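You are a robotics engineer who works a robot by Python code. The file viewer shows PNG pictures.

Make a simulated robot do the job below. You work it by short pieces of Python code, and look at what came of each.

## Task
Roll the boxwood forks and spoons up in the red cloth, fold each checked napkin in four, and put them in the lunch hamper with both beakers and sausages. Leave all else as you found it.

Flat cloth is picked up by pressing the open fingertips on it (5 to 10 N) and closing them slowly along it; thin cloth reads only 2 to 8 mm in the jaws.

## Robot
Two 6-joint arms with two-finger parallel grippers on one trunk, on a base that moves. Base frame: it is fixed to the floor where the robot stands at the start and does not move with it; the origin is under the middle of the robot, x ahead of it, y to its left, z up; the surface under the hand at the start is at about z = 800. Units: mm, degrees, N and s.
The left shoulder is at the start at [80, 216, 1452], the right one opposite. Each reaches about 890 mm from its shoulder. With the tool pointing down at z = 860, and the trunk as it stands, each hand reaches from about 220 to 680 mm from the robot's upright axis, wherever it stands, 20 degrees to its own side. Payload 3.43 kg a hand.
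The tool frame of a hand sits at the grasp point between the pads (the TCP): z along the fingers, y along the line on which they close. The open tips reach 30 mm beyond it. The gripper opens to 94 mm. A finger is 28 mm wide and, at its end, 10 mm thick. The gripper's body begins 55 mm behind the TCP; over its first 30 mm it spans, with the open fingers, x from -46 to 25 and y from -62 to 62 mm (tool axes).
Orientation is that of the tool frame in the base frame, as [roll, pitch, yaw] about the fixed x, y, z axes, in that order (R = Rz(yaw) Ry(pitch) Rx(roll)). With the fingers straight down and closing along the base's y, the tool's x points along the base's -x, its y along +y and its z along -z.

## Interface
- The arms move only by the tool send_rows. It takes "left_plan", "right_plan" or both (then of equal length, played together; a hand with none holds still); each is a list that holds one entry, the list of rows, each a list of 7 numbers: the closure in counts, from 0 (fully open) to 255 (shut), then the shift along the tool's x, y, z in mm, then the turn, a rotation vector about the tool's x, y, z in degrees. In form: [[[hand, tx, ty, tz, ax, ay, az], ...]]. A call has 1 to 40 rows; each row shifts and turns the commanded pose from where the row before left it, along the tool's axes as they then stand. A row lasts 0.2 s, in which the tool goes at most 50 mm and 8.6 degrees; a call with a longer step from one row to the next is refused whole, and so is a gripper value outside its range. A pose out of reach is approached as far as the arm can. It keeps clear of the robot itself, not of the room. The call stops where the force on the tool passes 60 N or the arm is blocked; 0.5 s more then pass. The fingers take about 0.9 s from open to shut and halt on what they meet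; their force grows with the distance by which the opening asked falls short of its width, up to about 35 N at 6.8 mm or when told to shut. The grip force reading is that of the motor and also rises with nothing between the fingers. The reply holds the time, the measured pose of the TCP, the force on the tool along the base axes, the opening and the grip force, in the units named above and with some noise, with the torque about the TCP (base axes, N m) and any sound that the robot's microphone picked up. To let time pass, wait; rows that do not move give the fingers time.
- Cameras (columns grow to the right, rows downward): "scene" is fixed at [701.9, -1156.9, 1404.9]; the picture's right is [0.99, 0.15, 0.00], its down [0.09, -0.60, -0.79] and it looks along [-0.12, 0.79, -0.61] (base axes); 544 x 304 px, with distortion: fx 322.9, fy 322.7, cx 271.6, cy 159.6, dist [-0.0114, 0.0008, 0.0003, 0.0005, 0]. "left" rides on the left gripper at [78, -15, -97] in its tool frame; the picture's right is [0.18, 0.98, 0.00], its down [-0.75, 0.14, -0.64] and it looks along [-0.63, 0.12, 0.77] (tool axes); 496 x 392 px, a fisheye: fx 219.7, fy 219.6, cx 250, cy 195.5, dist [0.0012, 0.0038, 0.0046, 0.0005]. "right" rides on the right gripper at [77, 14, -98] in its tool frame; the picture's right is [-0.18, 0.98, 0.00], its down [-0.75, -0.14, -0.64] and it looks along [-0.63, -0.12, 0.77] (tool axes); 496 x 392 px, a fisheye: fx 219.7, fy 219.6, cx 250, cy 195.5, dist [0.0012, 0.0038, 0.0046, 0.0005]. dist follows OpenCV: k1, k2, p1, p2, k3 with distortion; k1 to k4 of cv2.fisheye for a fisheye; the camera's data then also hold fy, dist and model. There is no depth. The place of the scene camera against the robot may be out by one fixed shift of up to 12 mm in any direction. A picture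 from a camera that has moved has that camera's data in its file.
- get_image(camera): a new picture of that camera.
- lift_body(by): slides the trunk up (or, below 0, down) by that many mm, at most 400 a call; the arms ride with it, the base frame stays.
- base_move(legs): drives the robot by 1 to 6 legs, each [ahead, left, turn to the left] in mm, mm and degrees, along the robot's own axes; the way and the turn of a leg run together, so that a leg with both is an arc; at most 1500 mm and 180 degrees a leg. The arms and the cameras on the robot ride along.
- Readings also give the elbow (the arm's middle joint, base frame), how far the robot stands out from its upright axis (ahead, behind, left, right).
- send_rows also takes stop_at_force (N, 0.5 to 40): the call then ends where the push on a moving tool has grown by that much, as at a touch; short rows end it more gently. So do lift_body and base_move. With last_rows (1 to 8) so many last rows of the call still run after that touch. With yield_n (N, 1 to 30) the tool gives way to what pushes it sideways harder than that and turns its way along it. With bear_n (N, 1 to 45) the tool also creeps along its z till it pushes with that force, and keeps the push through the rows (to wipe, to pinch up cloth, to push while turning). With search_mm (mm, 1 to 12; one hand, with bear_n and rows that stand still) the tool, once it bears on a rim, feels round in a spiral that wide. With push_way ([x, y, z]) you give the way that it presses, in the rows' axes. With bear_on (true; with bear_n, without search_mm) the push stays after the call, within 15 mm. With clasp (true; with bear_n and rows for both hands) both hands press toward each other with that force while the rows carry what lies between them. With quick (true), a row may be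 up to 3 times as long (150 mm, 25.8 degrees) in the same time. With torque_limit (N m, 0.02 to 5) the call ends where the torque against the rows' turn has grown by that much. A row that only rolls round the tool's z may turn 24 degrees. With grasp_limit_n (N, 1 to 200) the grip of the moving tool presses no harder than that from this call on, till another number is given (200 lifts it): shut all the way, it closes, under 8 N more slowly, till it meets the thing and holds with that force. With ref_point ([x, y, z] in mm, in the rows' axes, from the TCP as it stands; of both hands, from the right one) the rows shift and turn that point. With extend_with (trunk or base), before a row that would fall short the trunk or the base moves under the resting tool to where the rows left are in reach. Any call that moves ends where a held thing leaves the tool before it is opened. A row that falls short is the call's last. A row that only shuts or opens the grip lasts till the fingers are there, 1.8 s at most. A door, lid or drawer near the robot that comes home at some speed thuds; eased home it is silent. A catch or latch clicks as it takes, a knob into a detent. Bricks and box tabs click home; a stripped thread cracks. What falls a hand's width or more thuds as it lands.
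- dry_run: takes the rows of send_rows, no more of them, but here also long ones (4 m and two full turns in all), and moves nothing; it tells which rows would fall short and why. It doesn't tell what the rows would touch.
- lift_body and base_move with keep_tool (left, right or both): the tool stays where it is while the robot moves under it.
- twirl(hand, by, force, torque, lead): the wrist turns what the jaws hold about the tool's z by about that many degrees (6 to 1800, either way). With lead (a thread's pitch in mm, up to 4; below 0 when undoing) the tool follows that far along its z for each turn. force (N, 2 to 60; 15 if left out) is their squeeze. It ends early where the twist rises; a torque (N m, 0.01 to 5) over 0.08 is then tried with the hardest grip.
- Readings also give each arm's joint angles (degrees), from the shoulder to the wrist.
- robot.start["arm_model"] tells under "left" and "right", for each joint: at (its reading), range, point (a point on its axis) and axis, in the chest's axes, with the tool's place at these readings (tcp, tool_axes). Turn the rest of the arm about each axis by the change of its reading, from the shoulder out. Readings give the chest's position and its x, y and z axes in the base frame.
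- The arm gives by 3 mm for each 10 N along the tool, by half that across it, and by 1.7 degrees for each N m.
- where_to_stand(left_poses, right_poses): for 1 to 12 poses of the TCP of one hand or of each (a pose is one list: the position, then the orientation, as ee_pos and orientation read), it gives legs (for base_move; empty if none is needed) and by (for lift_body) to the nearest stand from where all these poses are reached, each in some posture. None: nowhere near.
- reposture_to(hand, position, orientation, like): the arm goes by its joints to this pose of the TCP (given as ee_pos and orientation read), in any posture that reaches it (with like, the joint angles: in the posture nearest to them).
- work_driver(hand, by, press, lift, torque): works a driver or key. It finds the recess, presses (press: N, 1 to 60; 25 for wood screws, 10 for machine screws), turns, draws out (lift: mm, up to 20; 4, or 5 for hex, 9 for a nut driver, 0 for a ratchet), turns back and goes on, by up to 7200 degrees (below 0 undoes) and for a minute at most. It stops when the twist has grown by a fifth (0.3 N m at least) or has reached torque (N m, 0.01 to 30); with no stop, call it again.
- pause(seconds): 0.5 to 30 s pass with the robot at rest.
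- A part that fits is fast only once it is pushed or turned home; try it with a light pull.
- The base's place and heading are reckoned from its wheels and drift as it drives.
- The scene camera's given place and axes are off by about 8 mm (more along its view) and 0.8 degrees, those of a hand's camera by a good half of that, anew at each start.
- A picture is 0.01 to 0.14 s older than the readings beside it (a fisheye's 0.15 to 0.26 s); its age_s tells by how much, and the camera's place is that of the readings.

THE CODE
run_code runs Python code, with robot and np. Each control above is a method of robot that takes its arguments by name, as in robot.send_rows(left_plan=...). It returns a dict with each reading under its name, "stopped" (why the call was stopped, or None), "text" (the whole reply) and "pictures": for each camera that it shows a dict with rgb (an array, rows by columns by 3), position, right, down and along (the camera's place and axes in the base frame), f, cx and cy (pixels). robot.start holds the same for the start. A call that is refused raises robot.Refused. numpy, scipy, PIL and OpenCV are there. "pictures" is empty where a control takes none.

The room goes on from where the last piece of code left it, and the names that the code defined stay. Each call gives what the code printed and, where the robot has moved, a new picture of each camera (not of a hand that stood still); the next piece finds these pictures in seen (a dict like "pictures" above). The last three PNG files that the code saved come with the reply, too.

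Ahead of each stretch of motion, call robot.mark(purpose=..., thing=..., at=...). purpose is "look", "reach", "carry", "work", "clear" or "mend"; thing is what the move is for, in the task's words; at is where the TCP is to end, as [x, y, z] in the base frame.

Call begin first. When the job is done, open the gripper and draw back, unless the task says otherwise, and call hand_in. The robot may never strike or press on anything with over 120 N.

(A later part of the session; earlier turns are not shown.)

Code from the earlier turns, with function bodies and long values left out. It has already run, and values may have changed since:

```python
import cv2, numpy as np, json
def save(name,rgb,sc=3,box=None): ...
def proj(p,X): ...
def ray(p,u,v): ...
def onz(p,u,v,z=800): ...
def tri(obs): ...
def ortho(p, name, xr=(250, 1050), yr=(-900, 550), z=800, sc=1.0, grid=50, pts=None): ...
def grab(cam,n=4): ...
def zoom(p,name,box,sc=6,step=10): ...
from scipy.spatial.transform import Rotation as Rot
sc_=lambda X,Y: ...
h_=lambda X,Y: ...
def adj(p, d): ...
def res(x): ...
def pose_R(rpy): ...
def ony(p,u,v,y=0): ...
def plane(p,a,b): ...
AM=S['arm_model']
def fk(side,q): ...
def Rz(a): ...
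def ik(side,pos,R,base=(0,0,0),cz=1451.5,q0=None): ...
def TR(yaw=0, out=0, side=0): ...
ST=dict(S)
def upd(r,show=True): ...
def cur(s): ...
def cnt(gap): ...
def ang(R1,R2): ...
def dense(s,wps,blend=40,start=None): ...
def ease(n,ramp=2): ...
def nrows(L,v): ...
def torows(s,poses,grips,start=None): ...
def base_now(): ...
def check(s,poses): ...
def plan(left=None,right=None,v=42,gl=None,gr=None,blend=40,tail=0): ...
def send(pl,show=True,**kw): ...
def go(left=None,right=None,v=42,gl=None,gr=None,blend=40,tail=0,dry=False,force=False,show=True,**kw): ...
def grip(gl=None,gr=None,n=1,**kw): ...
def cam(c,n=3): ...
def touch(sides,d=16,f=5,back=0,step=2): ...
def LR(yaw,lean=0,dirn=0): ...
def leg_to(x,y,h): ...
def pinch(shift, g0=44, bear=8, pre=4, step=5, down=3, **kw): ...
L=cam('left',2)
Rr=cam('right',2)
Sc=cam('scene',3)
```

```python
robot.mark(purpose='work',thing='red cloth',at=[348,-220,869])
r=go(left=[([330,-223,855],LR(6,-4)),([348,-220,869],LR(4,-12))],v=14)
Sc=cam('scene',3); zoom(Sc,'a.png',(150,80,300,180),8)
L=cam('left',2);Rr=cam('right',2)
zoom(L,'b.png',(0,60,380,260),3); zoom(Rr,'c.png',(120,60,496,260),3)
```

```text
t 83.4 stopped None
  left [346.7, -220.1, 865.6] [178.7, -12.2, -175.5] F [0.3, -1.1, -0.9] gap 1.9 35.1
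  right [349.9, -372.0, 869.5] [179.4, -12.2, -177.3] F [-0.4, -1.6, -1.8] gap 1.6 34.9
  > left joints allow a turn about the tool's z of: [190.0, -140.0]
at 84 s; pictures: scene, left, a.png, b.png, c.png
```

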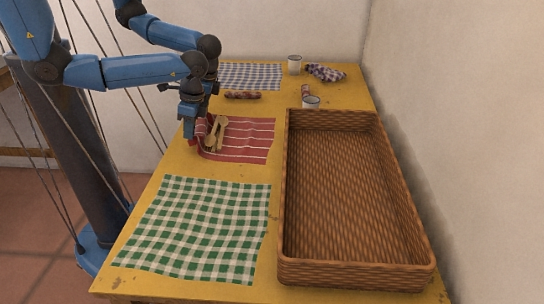

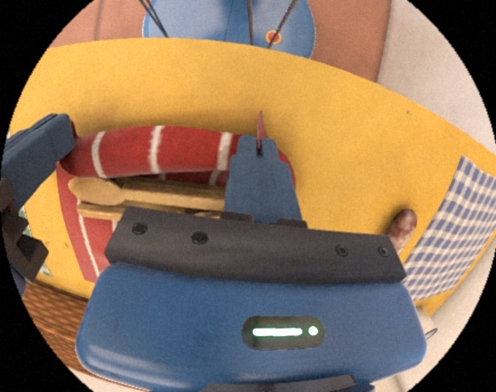

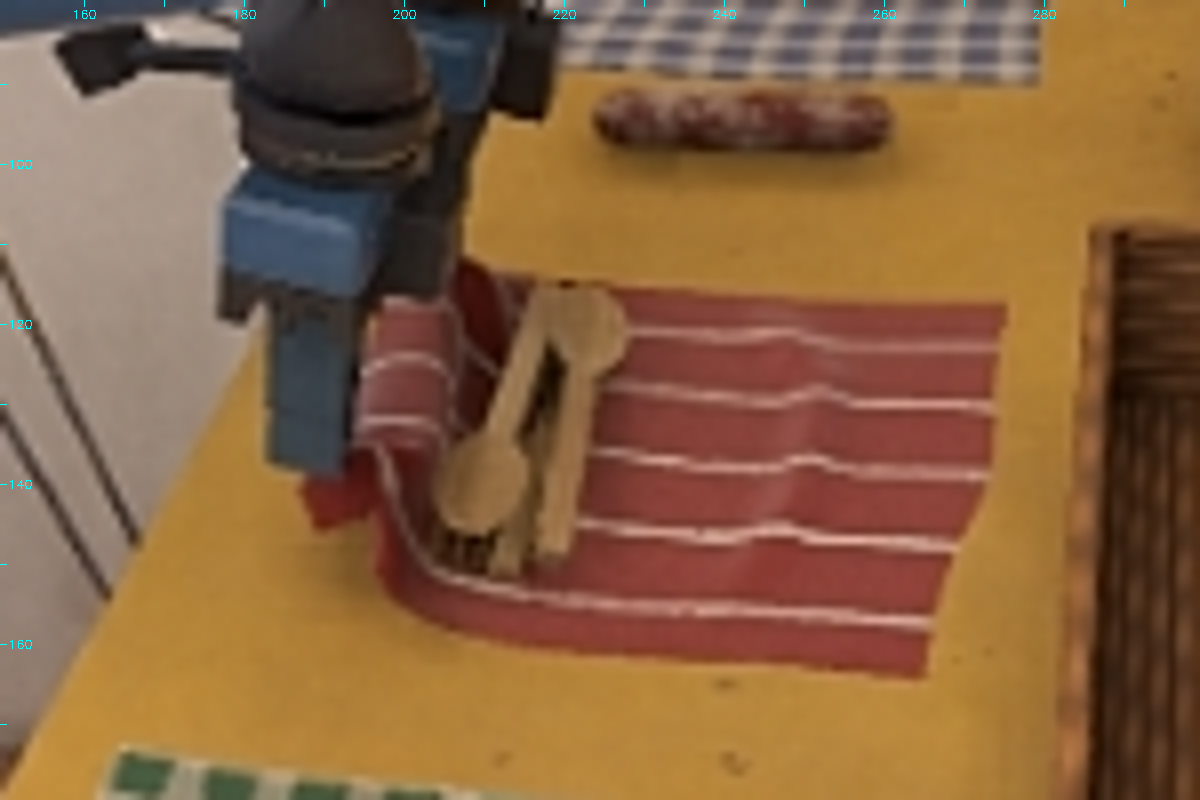

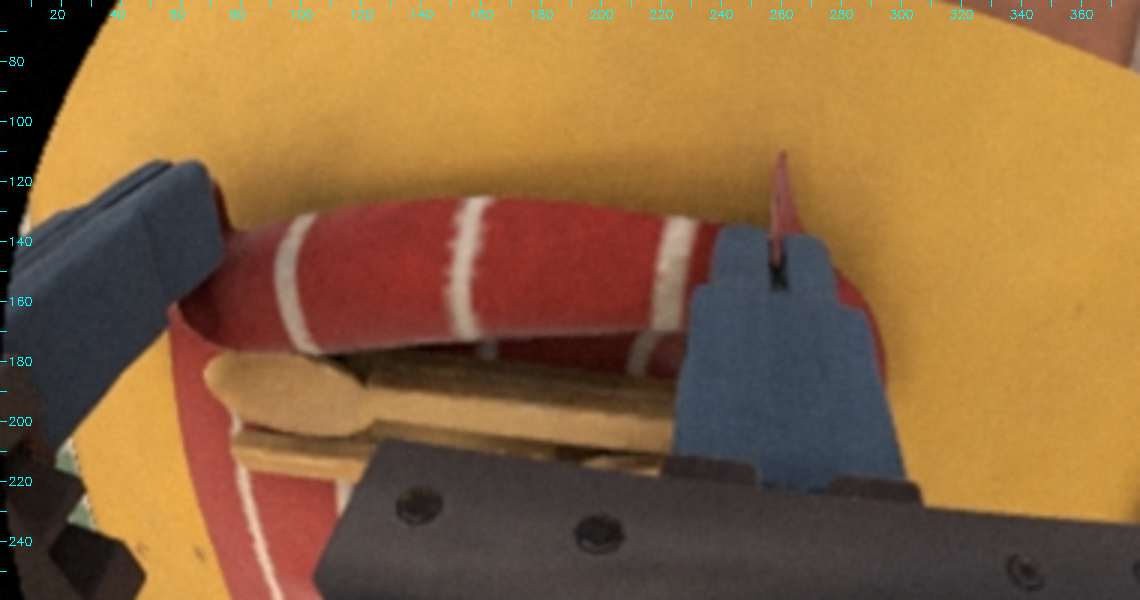

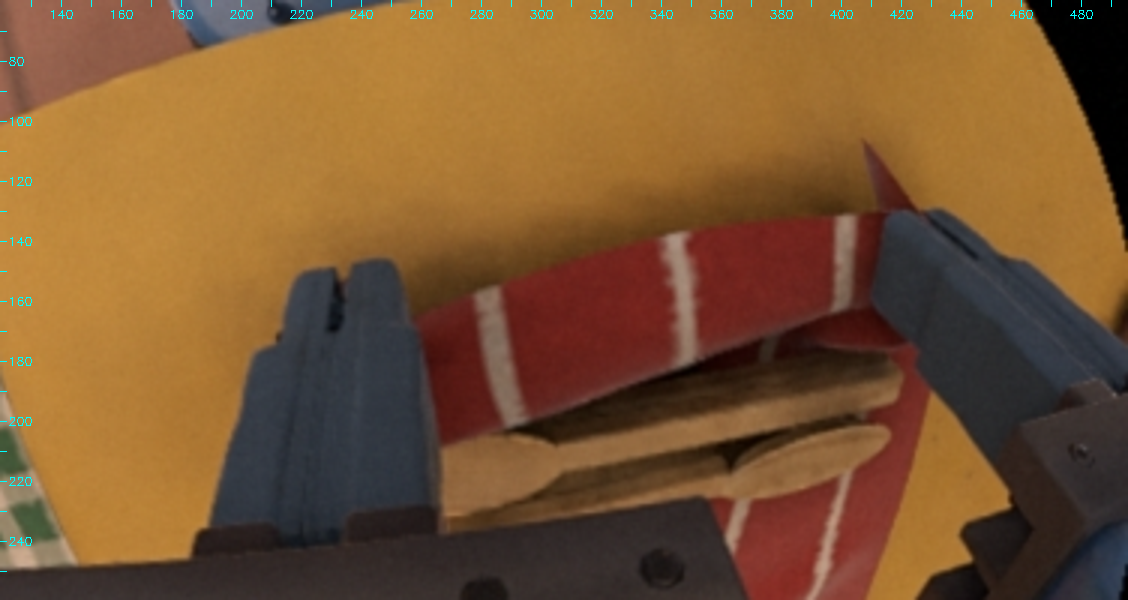

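```python
robot.mark(purpose='work',thing='red cloth',at=[452,-214,872])
Wl=[([385,-217,880],LR(3,-28)),([452,-213,872],LR(3,-44))]
Wr=[([390,-371,880],LR(3,-28)),([460,-367,872],LR(3,-44))]
r=go(left=Wl,right=Wr,v=20)
Sc=cam('scene',3); zoom(Sc,'a.png',(150,80,300,180),8)
L=cam('left',2);Rr=cam('right',2)
zoom(L,'b.png',(0,20,380,260),3); zoom(Rr,'c.png',(120,20,496,260),3)
```

```text
t 86.4 stopped None
  left [449.8, -213.0, 873.6] [177.3, -43.6, -175.9] F [3.7, -4.3, 0.3] gap 1.9 34.8
  right [458.4, -366.6, 872.6] [176.8, -43.6, -175.6] F [-1.2, 1.0, 1.3] gap 1.6 34.7
  > left joints allow a turn about the tool's z of: [180.0, -160.0]
  > right joints allow a turn about the tool's z of: [160.0, -180.0]
at 86 s; pictures: scene, right, left, a.png, b.png, c.png
```

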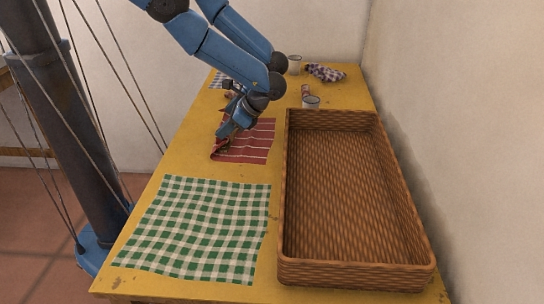

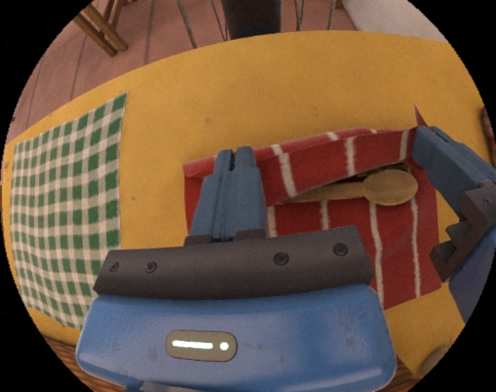

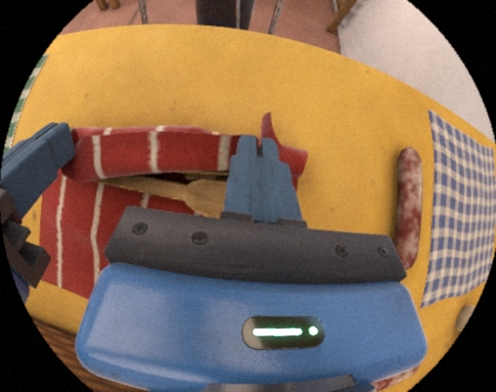

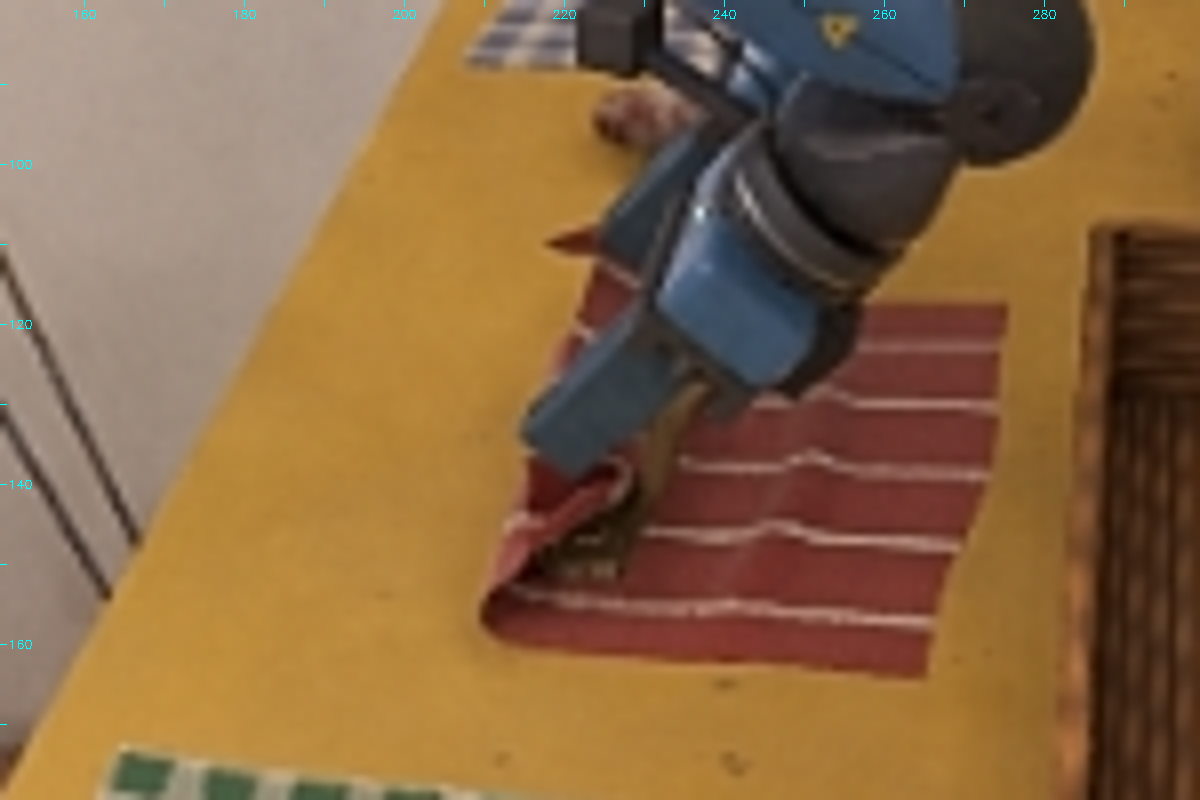

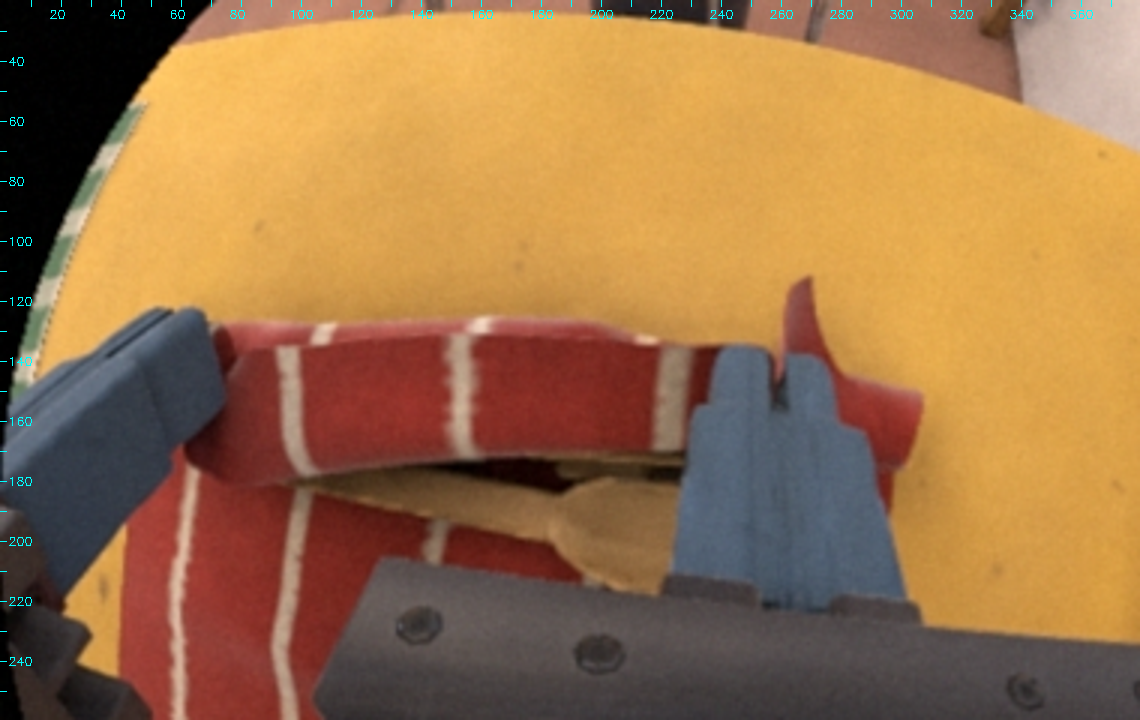

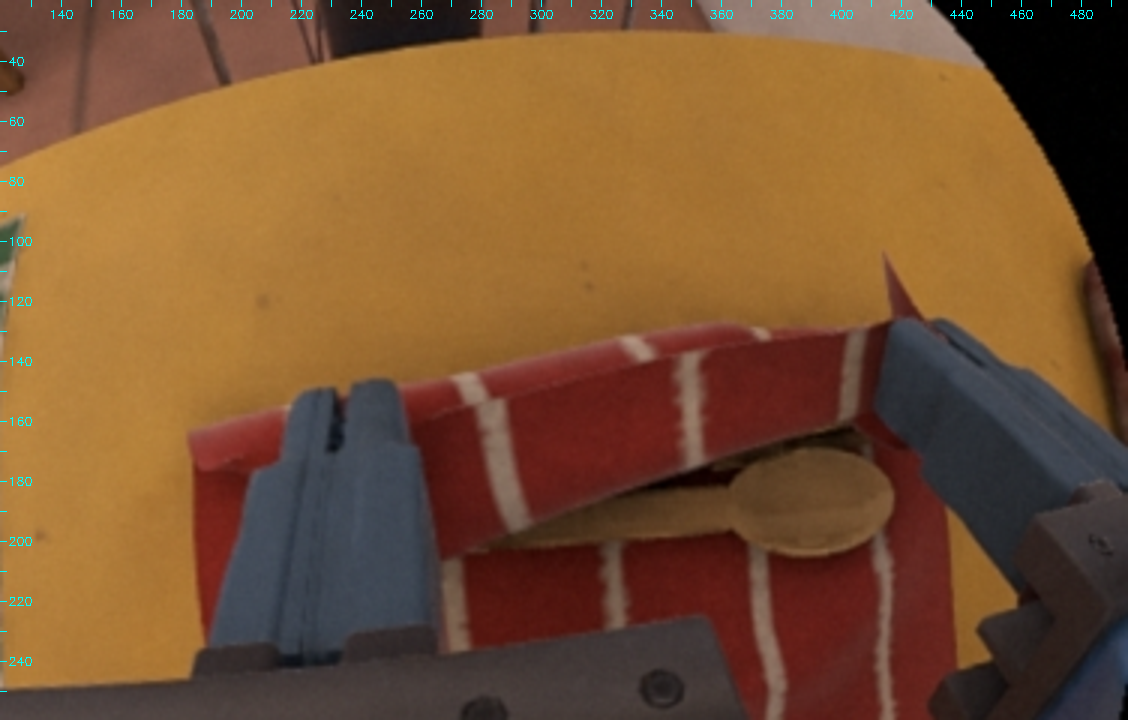

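```python
ortho(L,'a.png',xr=(340,620),yr=(-460,-120),z=805,sc=3)
ortho(Rr,'b.png',xr=(340,620),yr=(-460,-120),z=805,sc=3)
ortho(Sc,'c.png',xr=(340,620),yr=(-460,-120),z=802,sc=3)
print(ST['left_joint angles'],ST['right_joint angles'])
```

```text
[-16.2, 41.0, 0.0, 13.3, 9.0, -97.1, 13.5] [-15.8, 41.7, 0.0, 11.5, 13.3, -95.1, 12.2]
at 86 s; pictures: a.png, b.png, c.png
```

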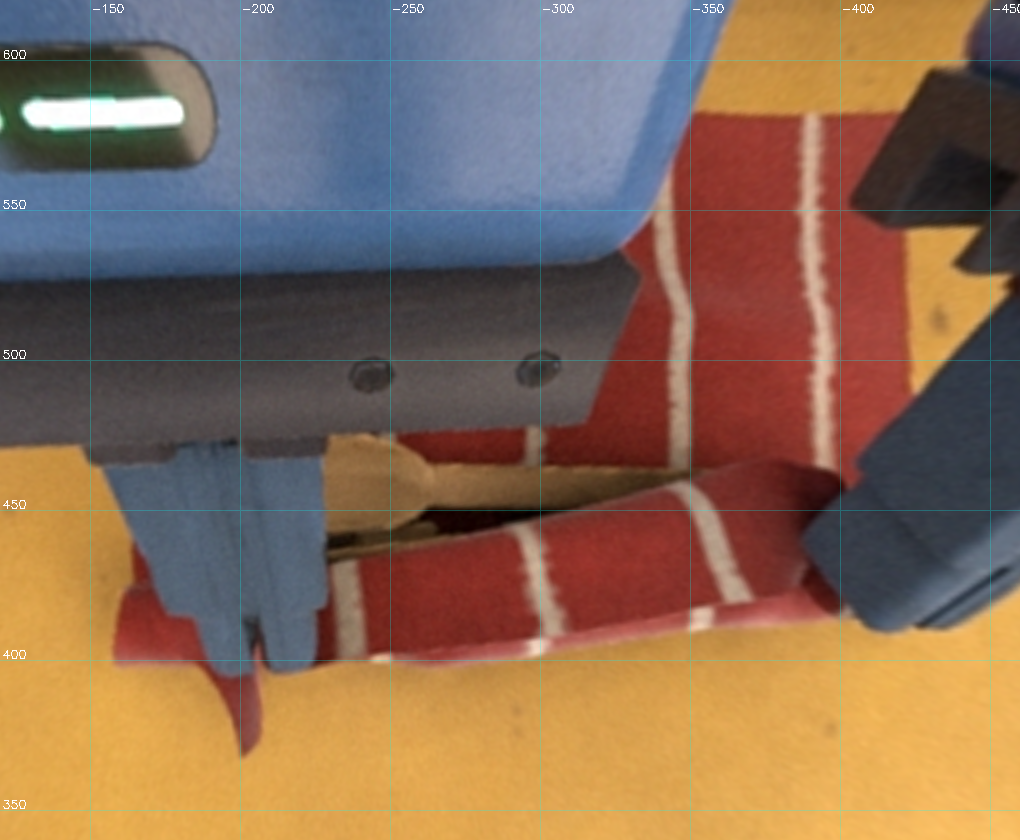

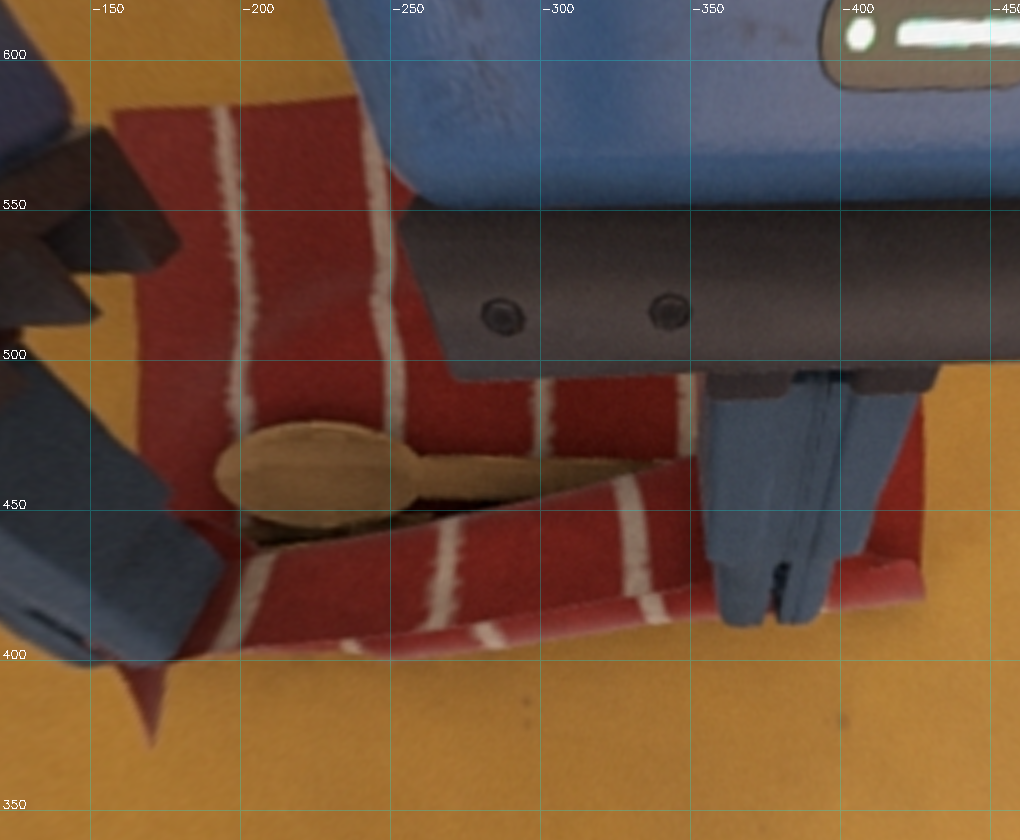

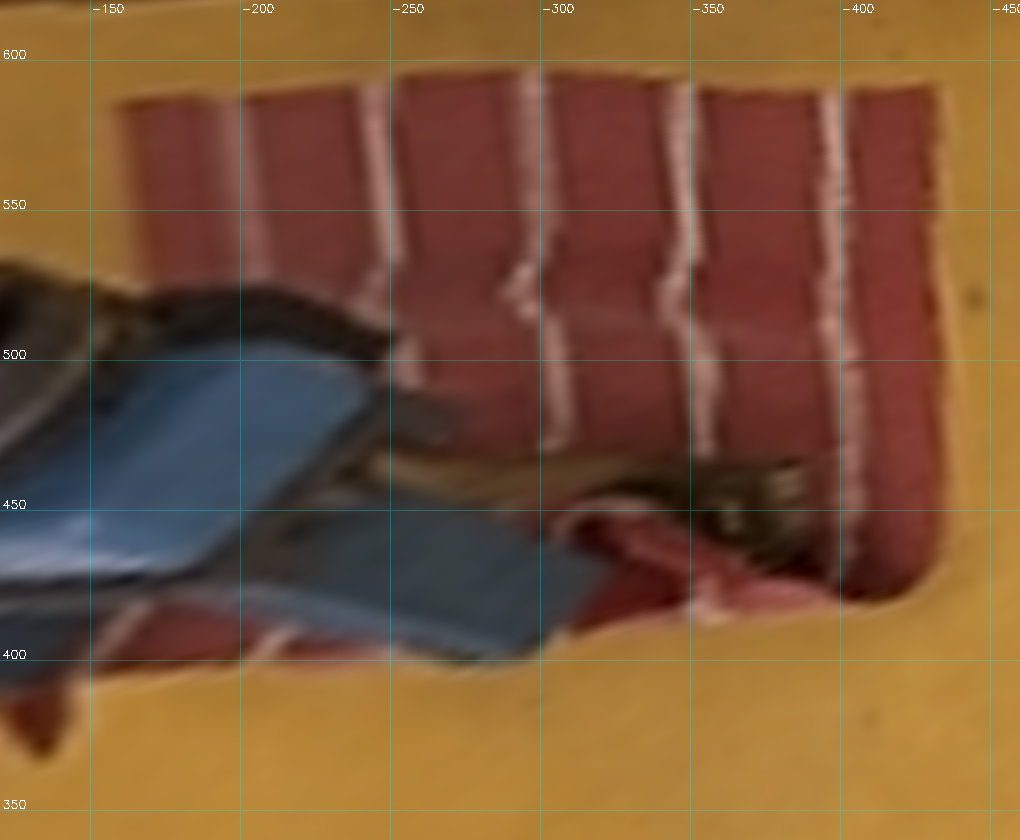

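```python
robot.mark(purpose='work',thing='red cloth',at=[493,-211,856])
upd(robot.lift_body(by=-45,keep_tool='both'),False)
Wl=[([478,-212,868],LR(3,-41)),([492,-211,856],LR(3,-38))]
Wr=[([480,-367,868],LR(3,-41)),([493,-367,856],LR(3,-38))]
r=go(left=Wl,right=Wr,v=12)
Sc=cam('scene',3); zoom(Sc,'a.png',(170,80,300,180),9)
L=cam('left',2);Rr=cam('right',2)
zoom(L,'b.png',(0,20,380,260),3); zoom(Rr,'c.png',(120,20,496,260),3)
```

```text
ik left worst 10.6 [-14.9  42.5   0.   12.5   7.1 -90.3  12.5] elbow z 1204.0 rows 7
ik right worst 7.5 [-15.8  42.2   0.   12.5  11.6 -89.6  12.5] elbow z 1237.0 rows 7
Traceback (most recent call last):
  File "code36", line 6, in <module>
    r=go(left=Wl,right=Wr,v=12)
  File "code8", line 77, in go
    if bad and not force: raise Exception('ik trouble')
                          ^^^^^^^^^^^^^^^^^^^^^^^^^^^^^
Exception: ik trouble
at 88 s; pictures: scene
```

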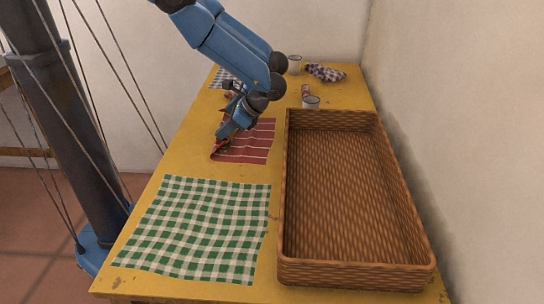

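```python
print(ST['chest position'],ST['left_joint angles'],ST['left_ee_pos'],ST['right_ee_pos'])
Wl=[([476,-212,869],LR(3,-37)),([489,-211,857],LR(3,-31))]
Wr=[([478,-367,869],LR(3,-37)),([490,-367,857],LR(3,-31))]
r=go(left=Wl,right=Wr,v=12)
Sc=cam('scene',3); zoom(Sc,'a.png',(170,80,300,180),9)
L=cam('left',2);Rr=cam('right',2)
zoom(L,'b.png',(0,20,380,260),3); zoom(Rr,'c.png',(120,20,496,260),3)
```

```text
[35.2, -321.0, 1481.2] [-16.2, 35.8, 0.0, 25.1, 9.1, -103.5, 14.5] [450.2, -213.0, 873.3] [458.1, -366.7, 871.6]
ik right worst 9.7 [-16.7  46.5   0.    3.   10.3 -81.1  12.4] elbow z 1256.0 rows 8
Traceback (most recent call last):
  File "code37", line 5, in <module>
    r=go(left=Wl,right=Wr,v=12)
  File "code8", line 77, in go
    if bad and not force: raise Exception('ik trouble')
                          ^^^^^^^^^^^^^^^^^^^^^^^^^^^^^
Exception: ik trouble
at 88 s; pictures: none, as the robot has not moved
```

```python
print(ST['stopped'],ST['trunk travel left (down, up)'])
go(left=Wl,right=Wr,v=12,dry=True)
```

```text
None [-813.0, 27.0]
ik left worst 0 [-15.4  32.1   0.   34.2   6.3 -96.7  14.2] elbow z 1194.0 rows 8
ik right worst 9.7 [-16.7  46.5   0.    3.   10.3 -81.1  12.4] elbow z 1256.0 rows 8
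right hand would fall short: row 3, 5 (row 3: joint 3 at its end (1 is at the shoulder); short by 5.0 mm and 2.0 degrees; another posture of the arm reaches the last pose; with extend_with the robot looks for a place from which the rows are in reach)
at 88 s; pictures: scene
```

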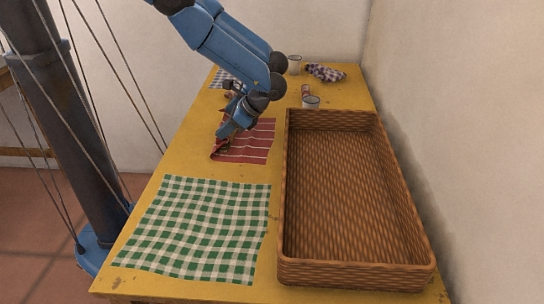

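```python
print(ST['right_joint angles'])
r=upd(robot.lift_body(by=-40,keep_tool='both')); print(r['text'])
```

```text
[-15.9, 46.3, 0.0, 2.2, 13.3, -90.7, 11.2]
t 89.0 stopped None
  left [449.9, -212.9, 873.6] [177.2, -43.4, -175.9] F [4.3, -4.6, 0.4] gap 1.9 34.9
  right [459.9, -366.1, 871.2] [176.9, -43.9, -175.7] F [1.1, -0.5, 2.2] gap 1.6 34.9
  > right hand out of reach, approached as far as the arm can: row 1
time_s: 89.0
left_ee_pos: [449.9, -212.9, 873.6]
left_orientation: [177.2, -43.4, -175.9]
left_wrist_force: [4.3, -4.6, 0.4]
left_ft_torque: [-0.06, 0.32, -0.23]
left_finger_gap: 1.9
left_finger_force: 34.9
left_joint angles: [-16.2, 34.6, 0.0, 28.0, 9.2, -105.1, 14.8]
left_elbow: [332.0, -154.0, 1202.0]
right_ee_pos: [459.9, -366.1, 871.2]
right_orientation: [176.9, -43.9, -175.7]
right_wrist_force: [1.1, -0.5, 2.2]
right_ft_torque: [0.1, -0.09, -0.47]
right_finger_gap: 1.6
right_finger_force: 34.9
right_joint angles: [-15.9, 46.4, 0.0, 2.5, 13.3, -91.1, 11.2]
right_elbow: [399.0, -437.0, 1256.0]
right hand out of reach, approached as far as the arm can: row 1
trunk travel left (down, up): [-810.0, 30.0]
robot x, y, heading: [38.6, -325.9, 3.3]
stands out: [620.0, 370.0, 360.0, 370.0]
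chest position: [35.1, -321.1, 1478.8]
chest axes: [[0.9983, 0.0585, -0.0003], [-0.0585, 0.9983, -0.0001], [0.0003, 0.0001, 1.0]]
at 89 s; pictures: scene
```

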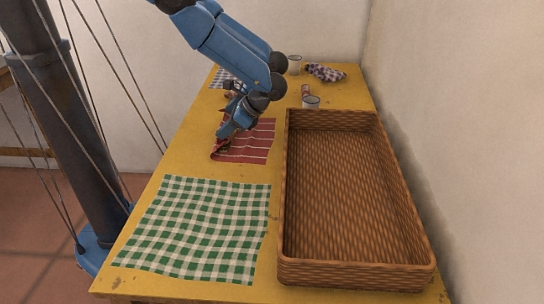

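```python
b,cz=base_now()
tp=np.array([464,-366.5,872.]);tR=LR(3,-39)
q,e,el=ik('right',tp,tR,b,cz,[-16,33,0,32,12,-100,13]); print(q,e)
robot.mark(purpose='mend',thing='red cloth',at=list(tp))
r=upd(robot.reposture_to(hand='right',position=list(tp),orientation=list(Rot.from_matrix(tR).as_euler('xyz',degrees=True)),like=list(map(float,q))))
print(ST['right_joint angles'])
```

```text
[ -16.9   29.5    0.    39.2   13.  -105.5   16.5] 0.0
t 90.7 stopped None
  left [450.1, -213.2, 873.6] [177.3, -43.4, -175.9] F [5.2, -4.4, -0.1] gap 1.9 35.2
  right [464.1, -365.9, 871.6] [177.2, -38.8, -175.8] F [-1.7, 1.5, -1.0] gap 1.6 35.0
[-16.2, 29.7, 0.0, 38.9, 12.7, -105.4, 15.6]
at 91 s; pictures: scene, right
```

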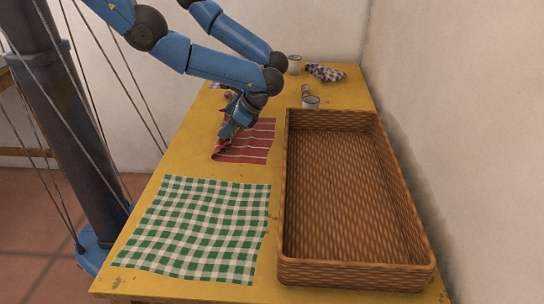

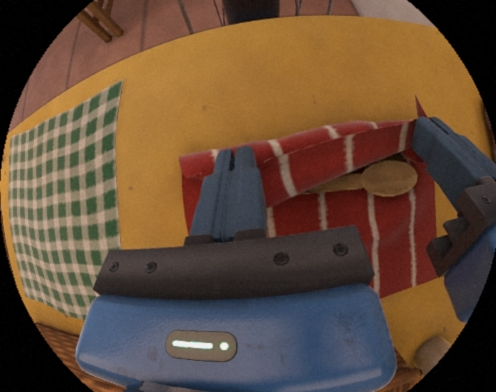

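```python
for s in AM: AM[s]['range'][3][0]=22.0
robot.mark(purpose='work',thing='red cloth',at=[489,-211,857])
Wl=[([475,-212,869],LR(3,-36)),([489,-211,857],LR(3,-30))]
Wr=[([478,-367,869],LR(3,-35)),([490,-367,857],LR(3,-30))]
r=go(left=Wl,right=Wr,v=12)
Sc=cam('scene',3); zoom(Sc,'a.png',(170,80,300,180),9)
L=cam('left',2);Rr=cam('right',2)
zoom(L,'b.png',(0,20,380,260),3); zoom(Rr,'c.png',(120,20,496,260),3)
```

```text
t 92.9 stopped None
  left [488.6, -211.6, 856.1] [178.6, -30.3, -176.9] F [2.7, -5.7, 0.7] gap 1.9 34.9
  right [490.0, -367.2, 857.5] [178.3, -30.3, -176.8] F [-1.6, 2.1, 3.4] gap 1.6 34.7
  > left joints allow a turn about the tool's z of: [180.0, -150.0]
  > right joints allow a turn about the tool's z of: [150.0, -180.0]
at 93 s; pictures: scene, right, left, a.png, b.png, c.png
```

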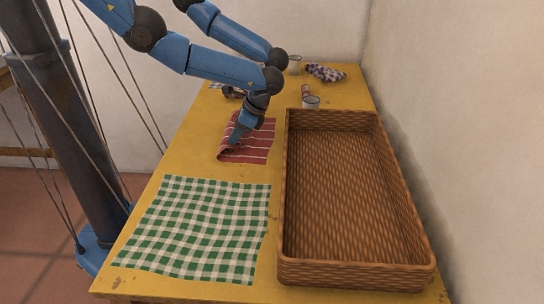

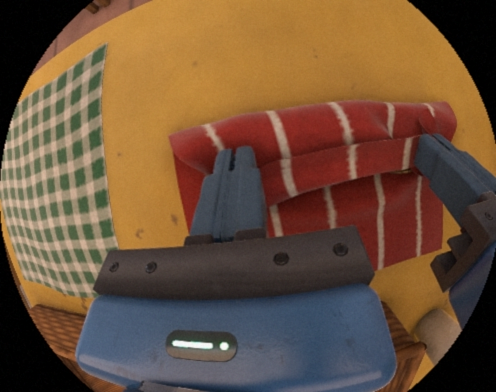

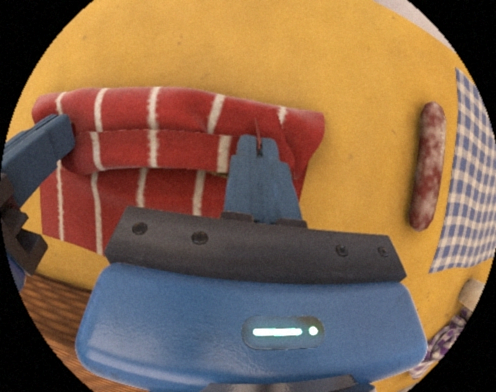

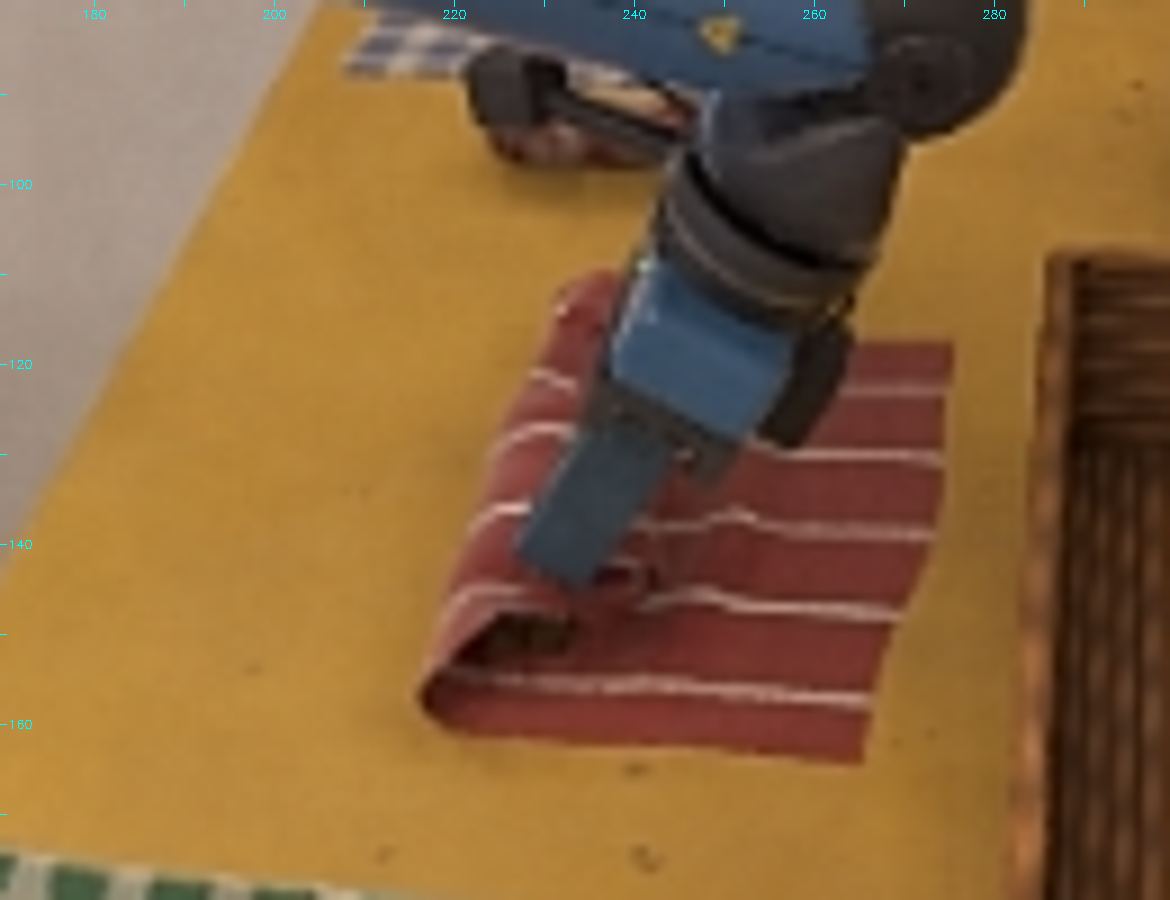

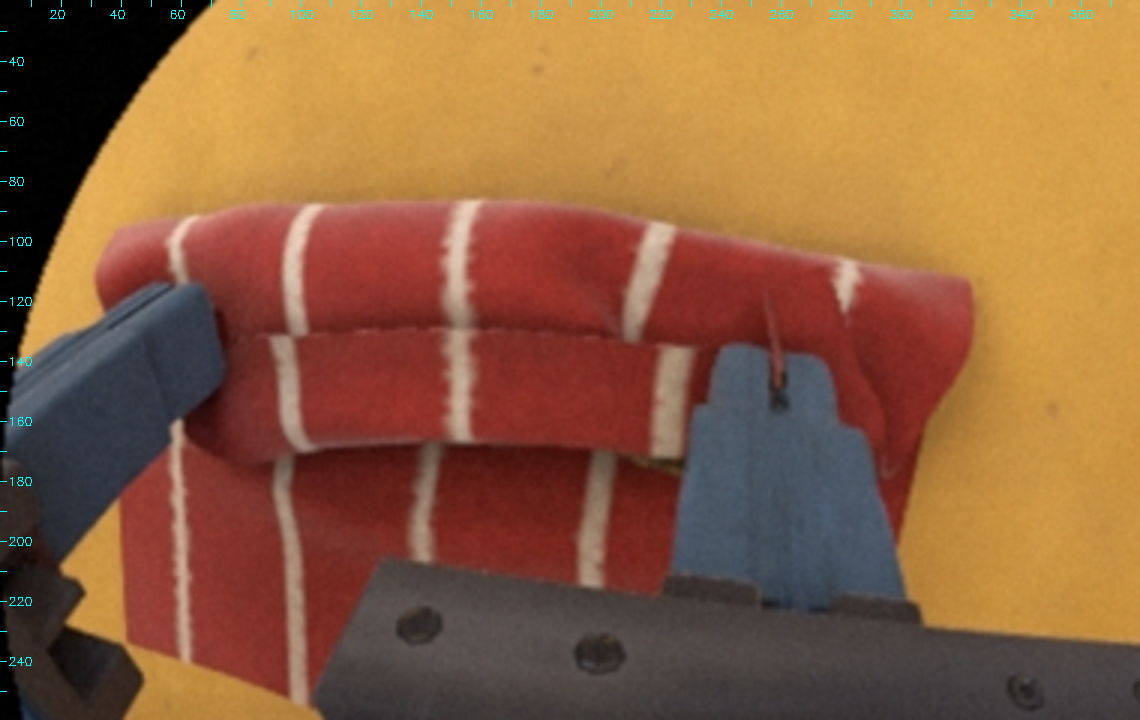

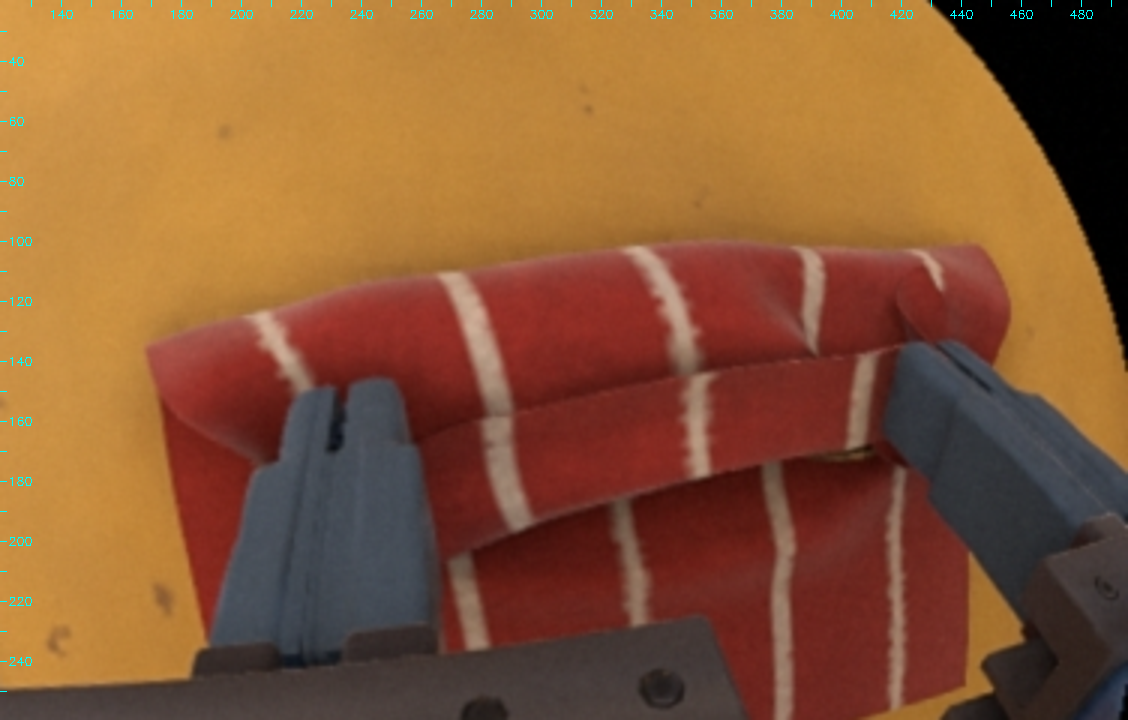

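```python
robot.mark(purpose='clear',thing='red cloth',at=[560,-205,915])
grip(gl=cnt(30),gr=cnt(30),show=False)
Wl=[([510,-210,874],LR(3,-22)),([555,-207,915],LR(3,0))]
Wr=[([511,-368,874],LR(3,-22)),([560,-382,915],LR(3,0))]
r=go(left=Wl,right=Wr,v=22,gl=lambda u:cnt(30 if u<.6 else 52),gr=lambda u:cnt(30 if u<.6 else 52))
Sc=cam('scene',3); zoom(Sc,'a.png',(170,80,300,180),9)
L=cam('left',2);Rr=cam('right',2)
ortho(L,'b.png',xr=(380,660),yr=(-460,-120),z=802,sc=3)
ortho(Rr,'c.png',xr=(380,660),yr=(-460,-120),z=802,sc=3)
```

```text
t 96.4 stopped None
  left [554.6, -207.5, 914.8] [179.8, 0.1, -177.2] F [-0.5, -0.3, 0.0] gap 51.8 0.0
  right [559.7, -381.2, 916.2] [-179.8, 0.3, -177.0] F [-1.6, -2.7, 0.4] gap 51.8 0.0
  > left joints allow a turn about the tool's z of: [180.0, -150.0]
  > right joints allow a turn about the tool's z of: [150.0, -180.0]
at 96 s; pictures: scene, right, left, a.png, b.png, c.png
```

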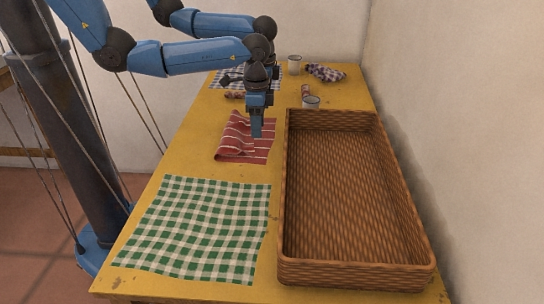

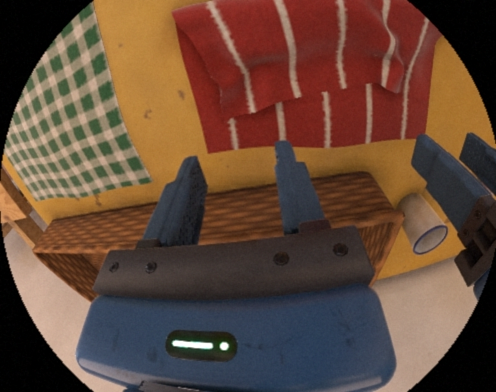

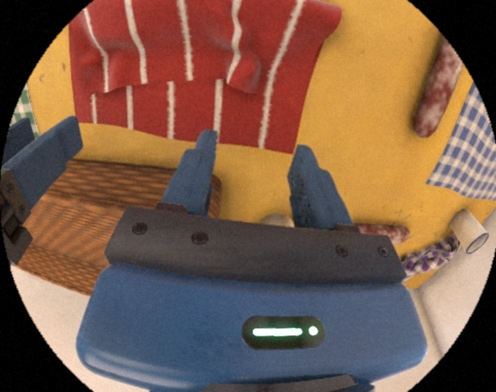

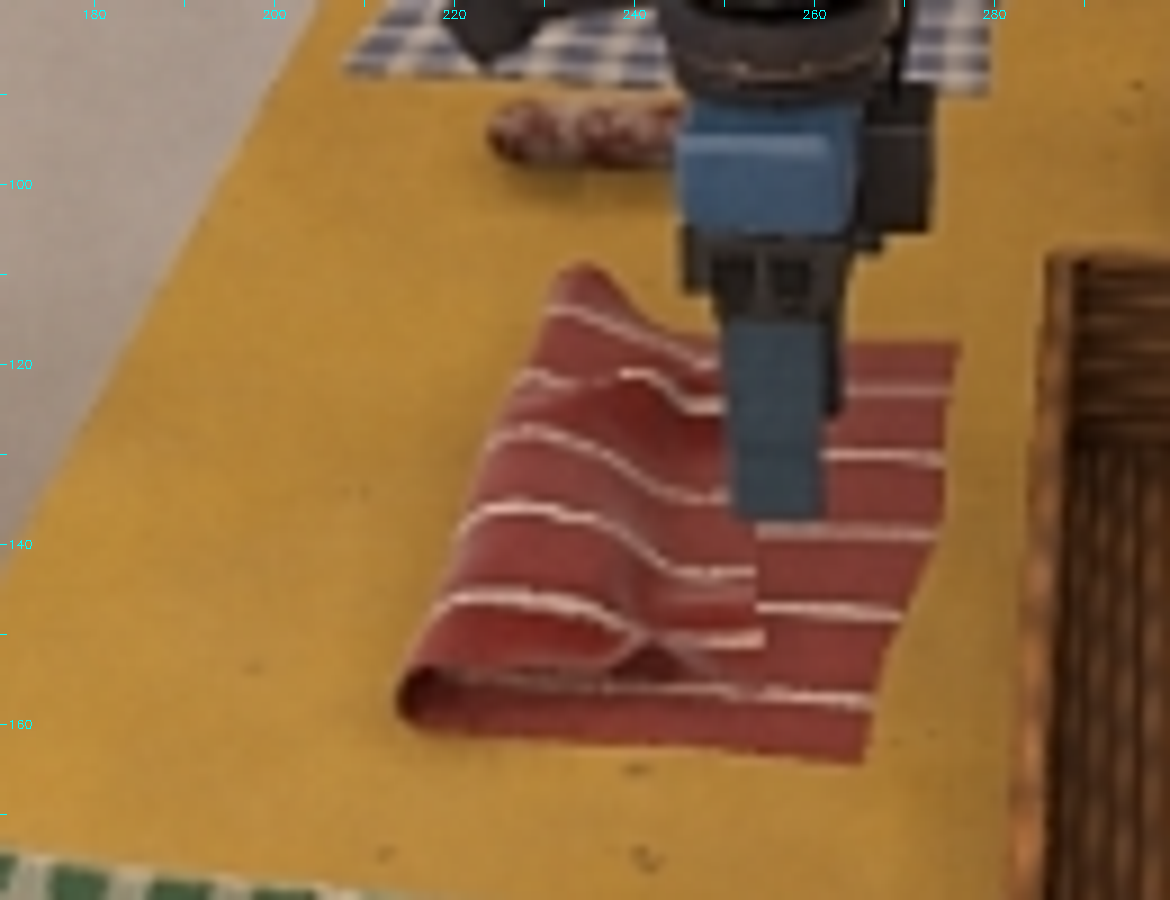

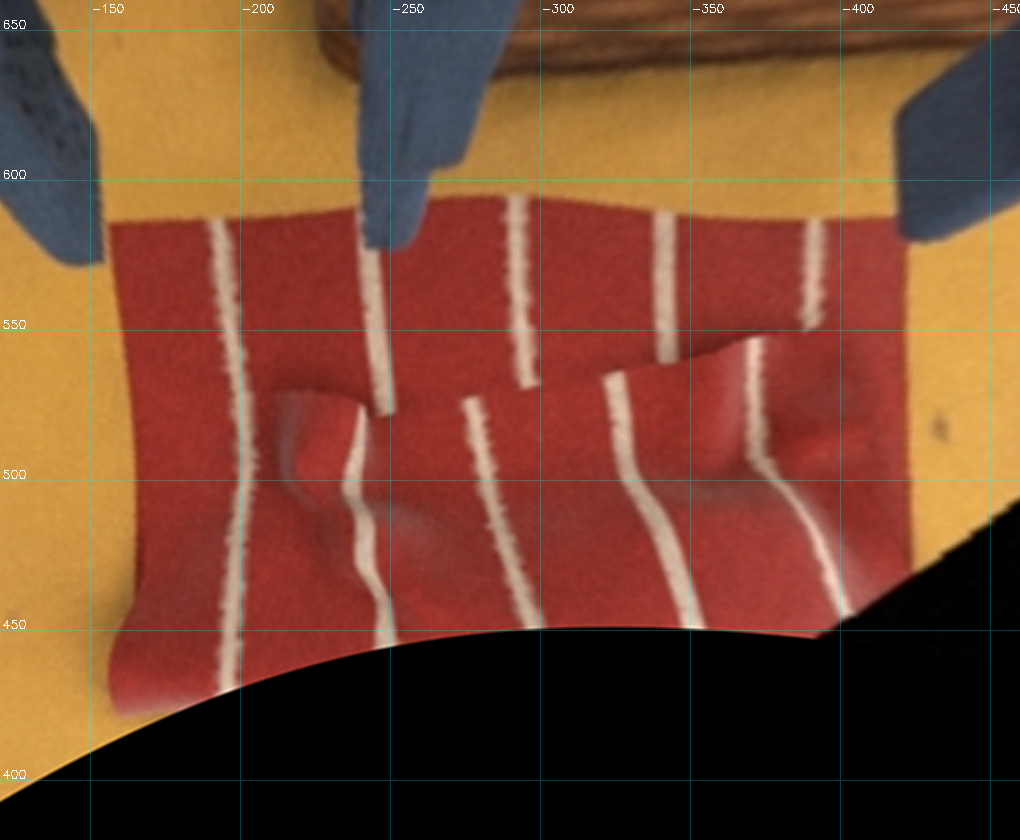

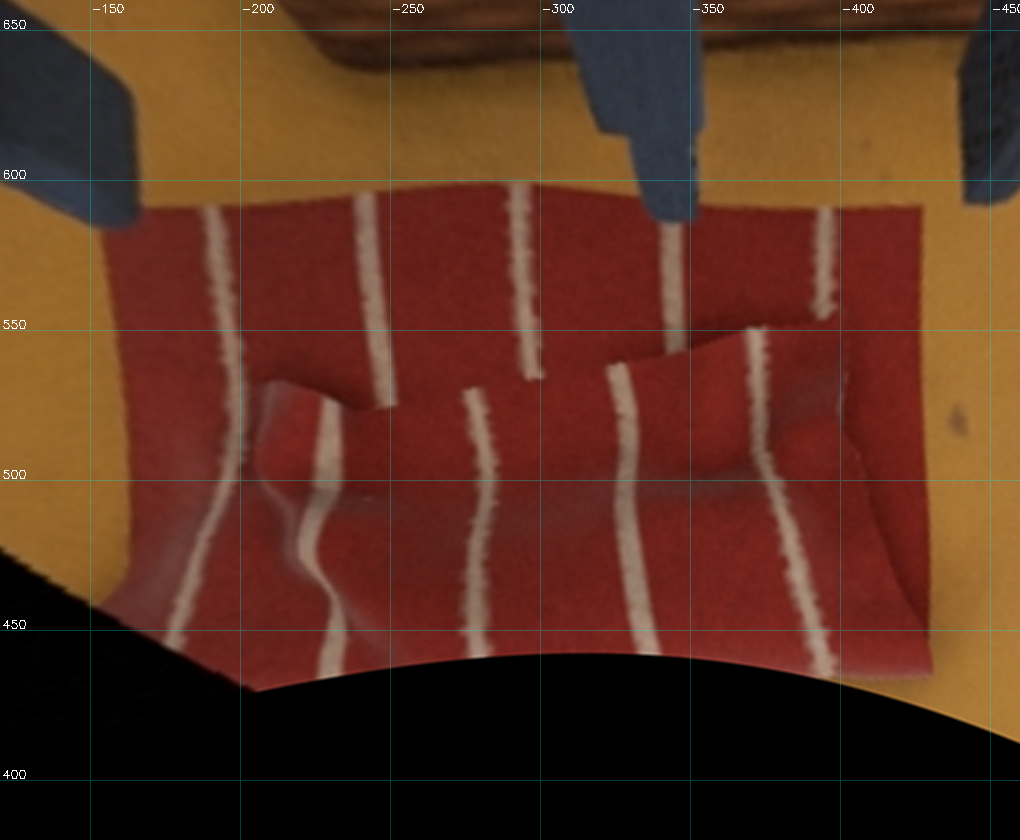

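```python
robot.mark(purpose='reach',thing='red cloth',at=[572,-197,831])
go(left=[([570,-198,870],TR(2)),([571,-197,836],TR(2))],right=[([573,-382,870],TR(0)),([574,-383,836],TR(0))],v=25,tail=1,show=False)
robot.mark(purpose='work',thing='red cloth',at=[571,-213,831])
r=pinch({'left':(0,-17),'right':(0,17)},g0=52,bear=7,step=4.3)
Sc=cam('scene',3); zoom(Sc,'a.png',(170,80,300,180),9)
L=cam('left',2);Rr=cam('right',2)
zoom(L,'b.png',(0,0,380,260),3); zoom(Rr,'c.png',(120,0,496,260),3)
```

```text
t 101.9 stopped None
  left [571.4, -213.6, 832.5] [-179.7, 0.3, -177.8] F [1.5, 2.1, 7.5] gap 4.2 12.1
  right [574.3, -366.3, 831.1] [-179.8, 0.3, 179.9] F [0.5, -3.7, 8.1] gap 2.2 34.8
  > left joints allow a turn about the tool's z of: [180.0, -150.0]
  > right joints allow a turn about the tool's z of: [150.0, -190.0]
at 102 s; pictures: scene, right, left, a.png, b.png, c.png
```

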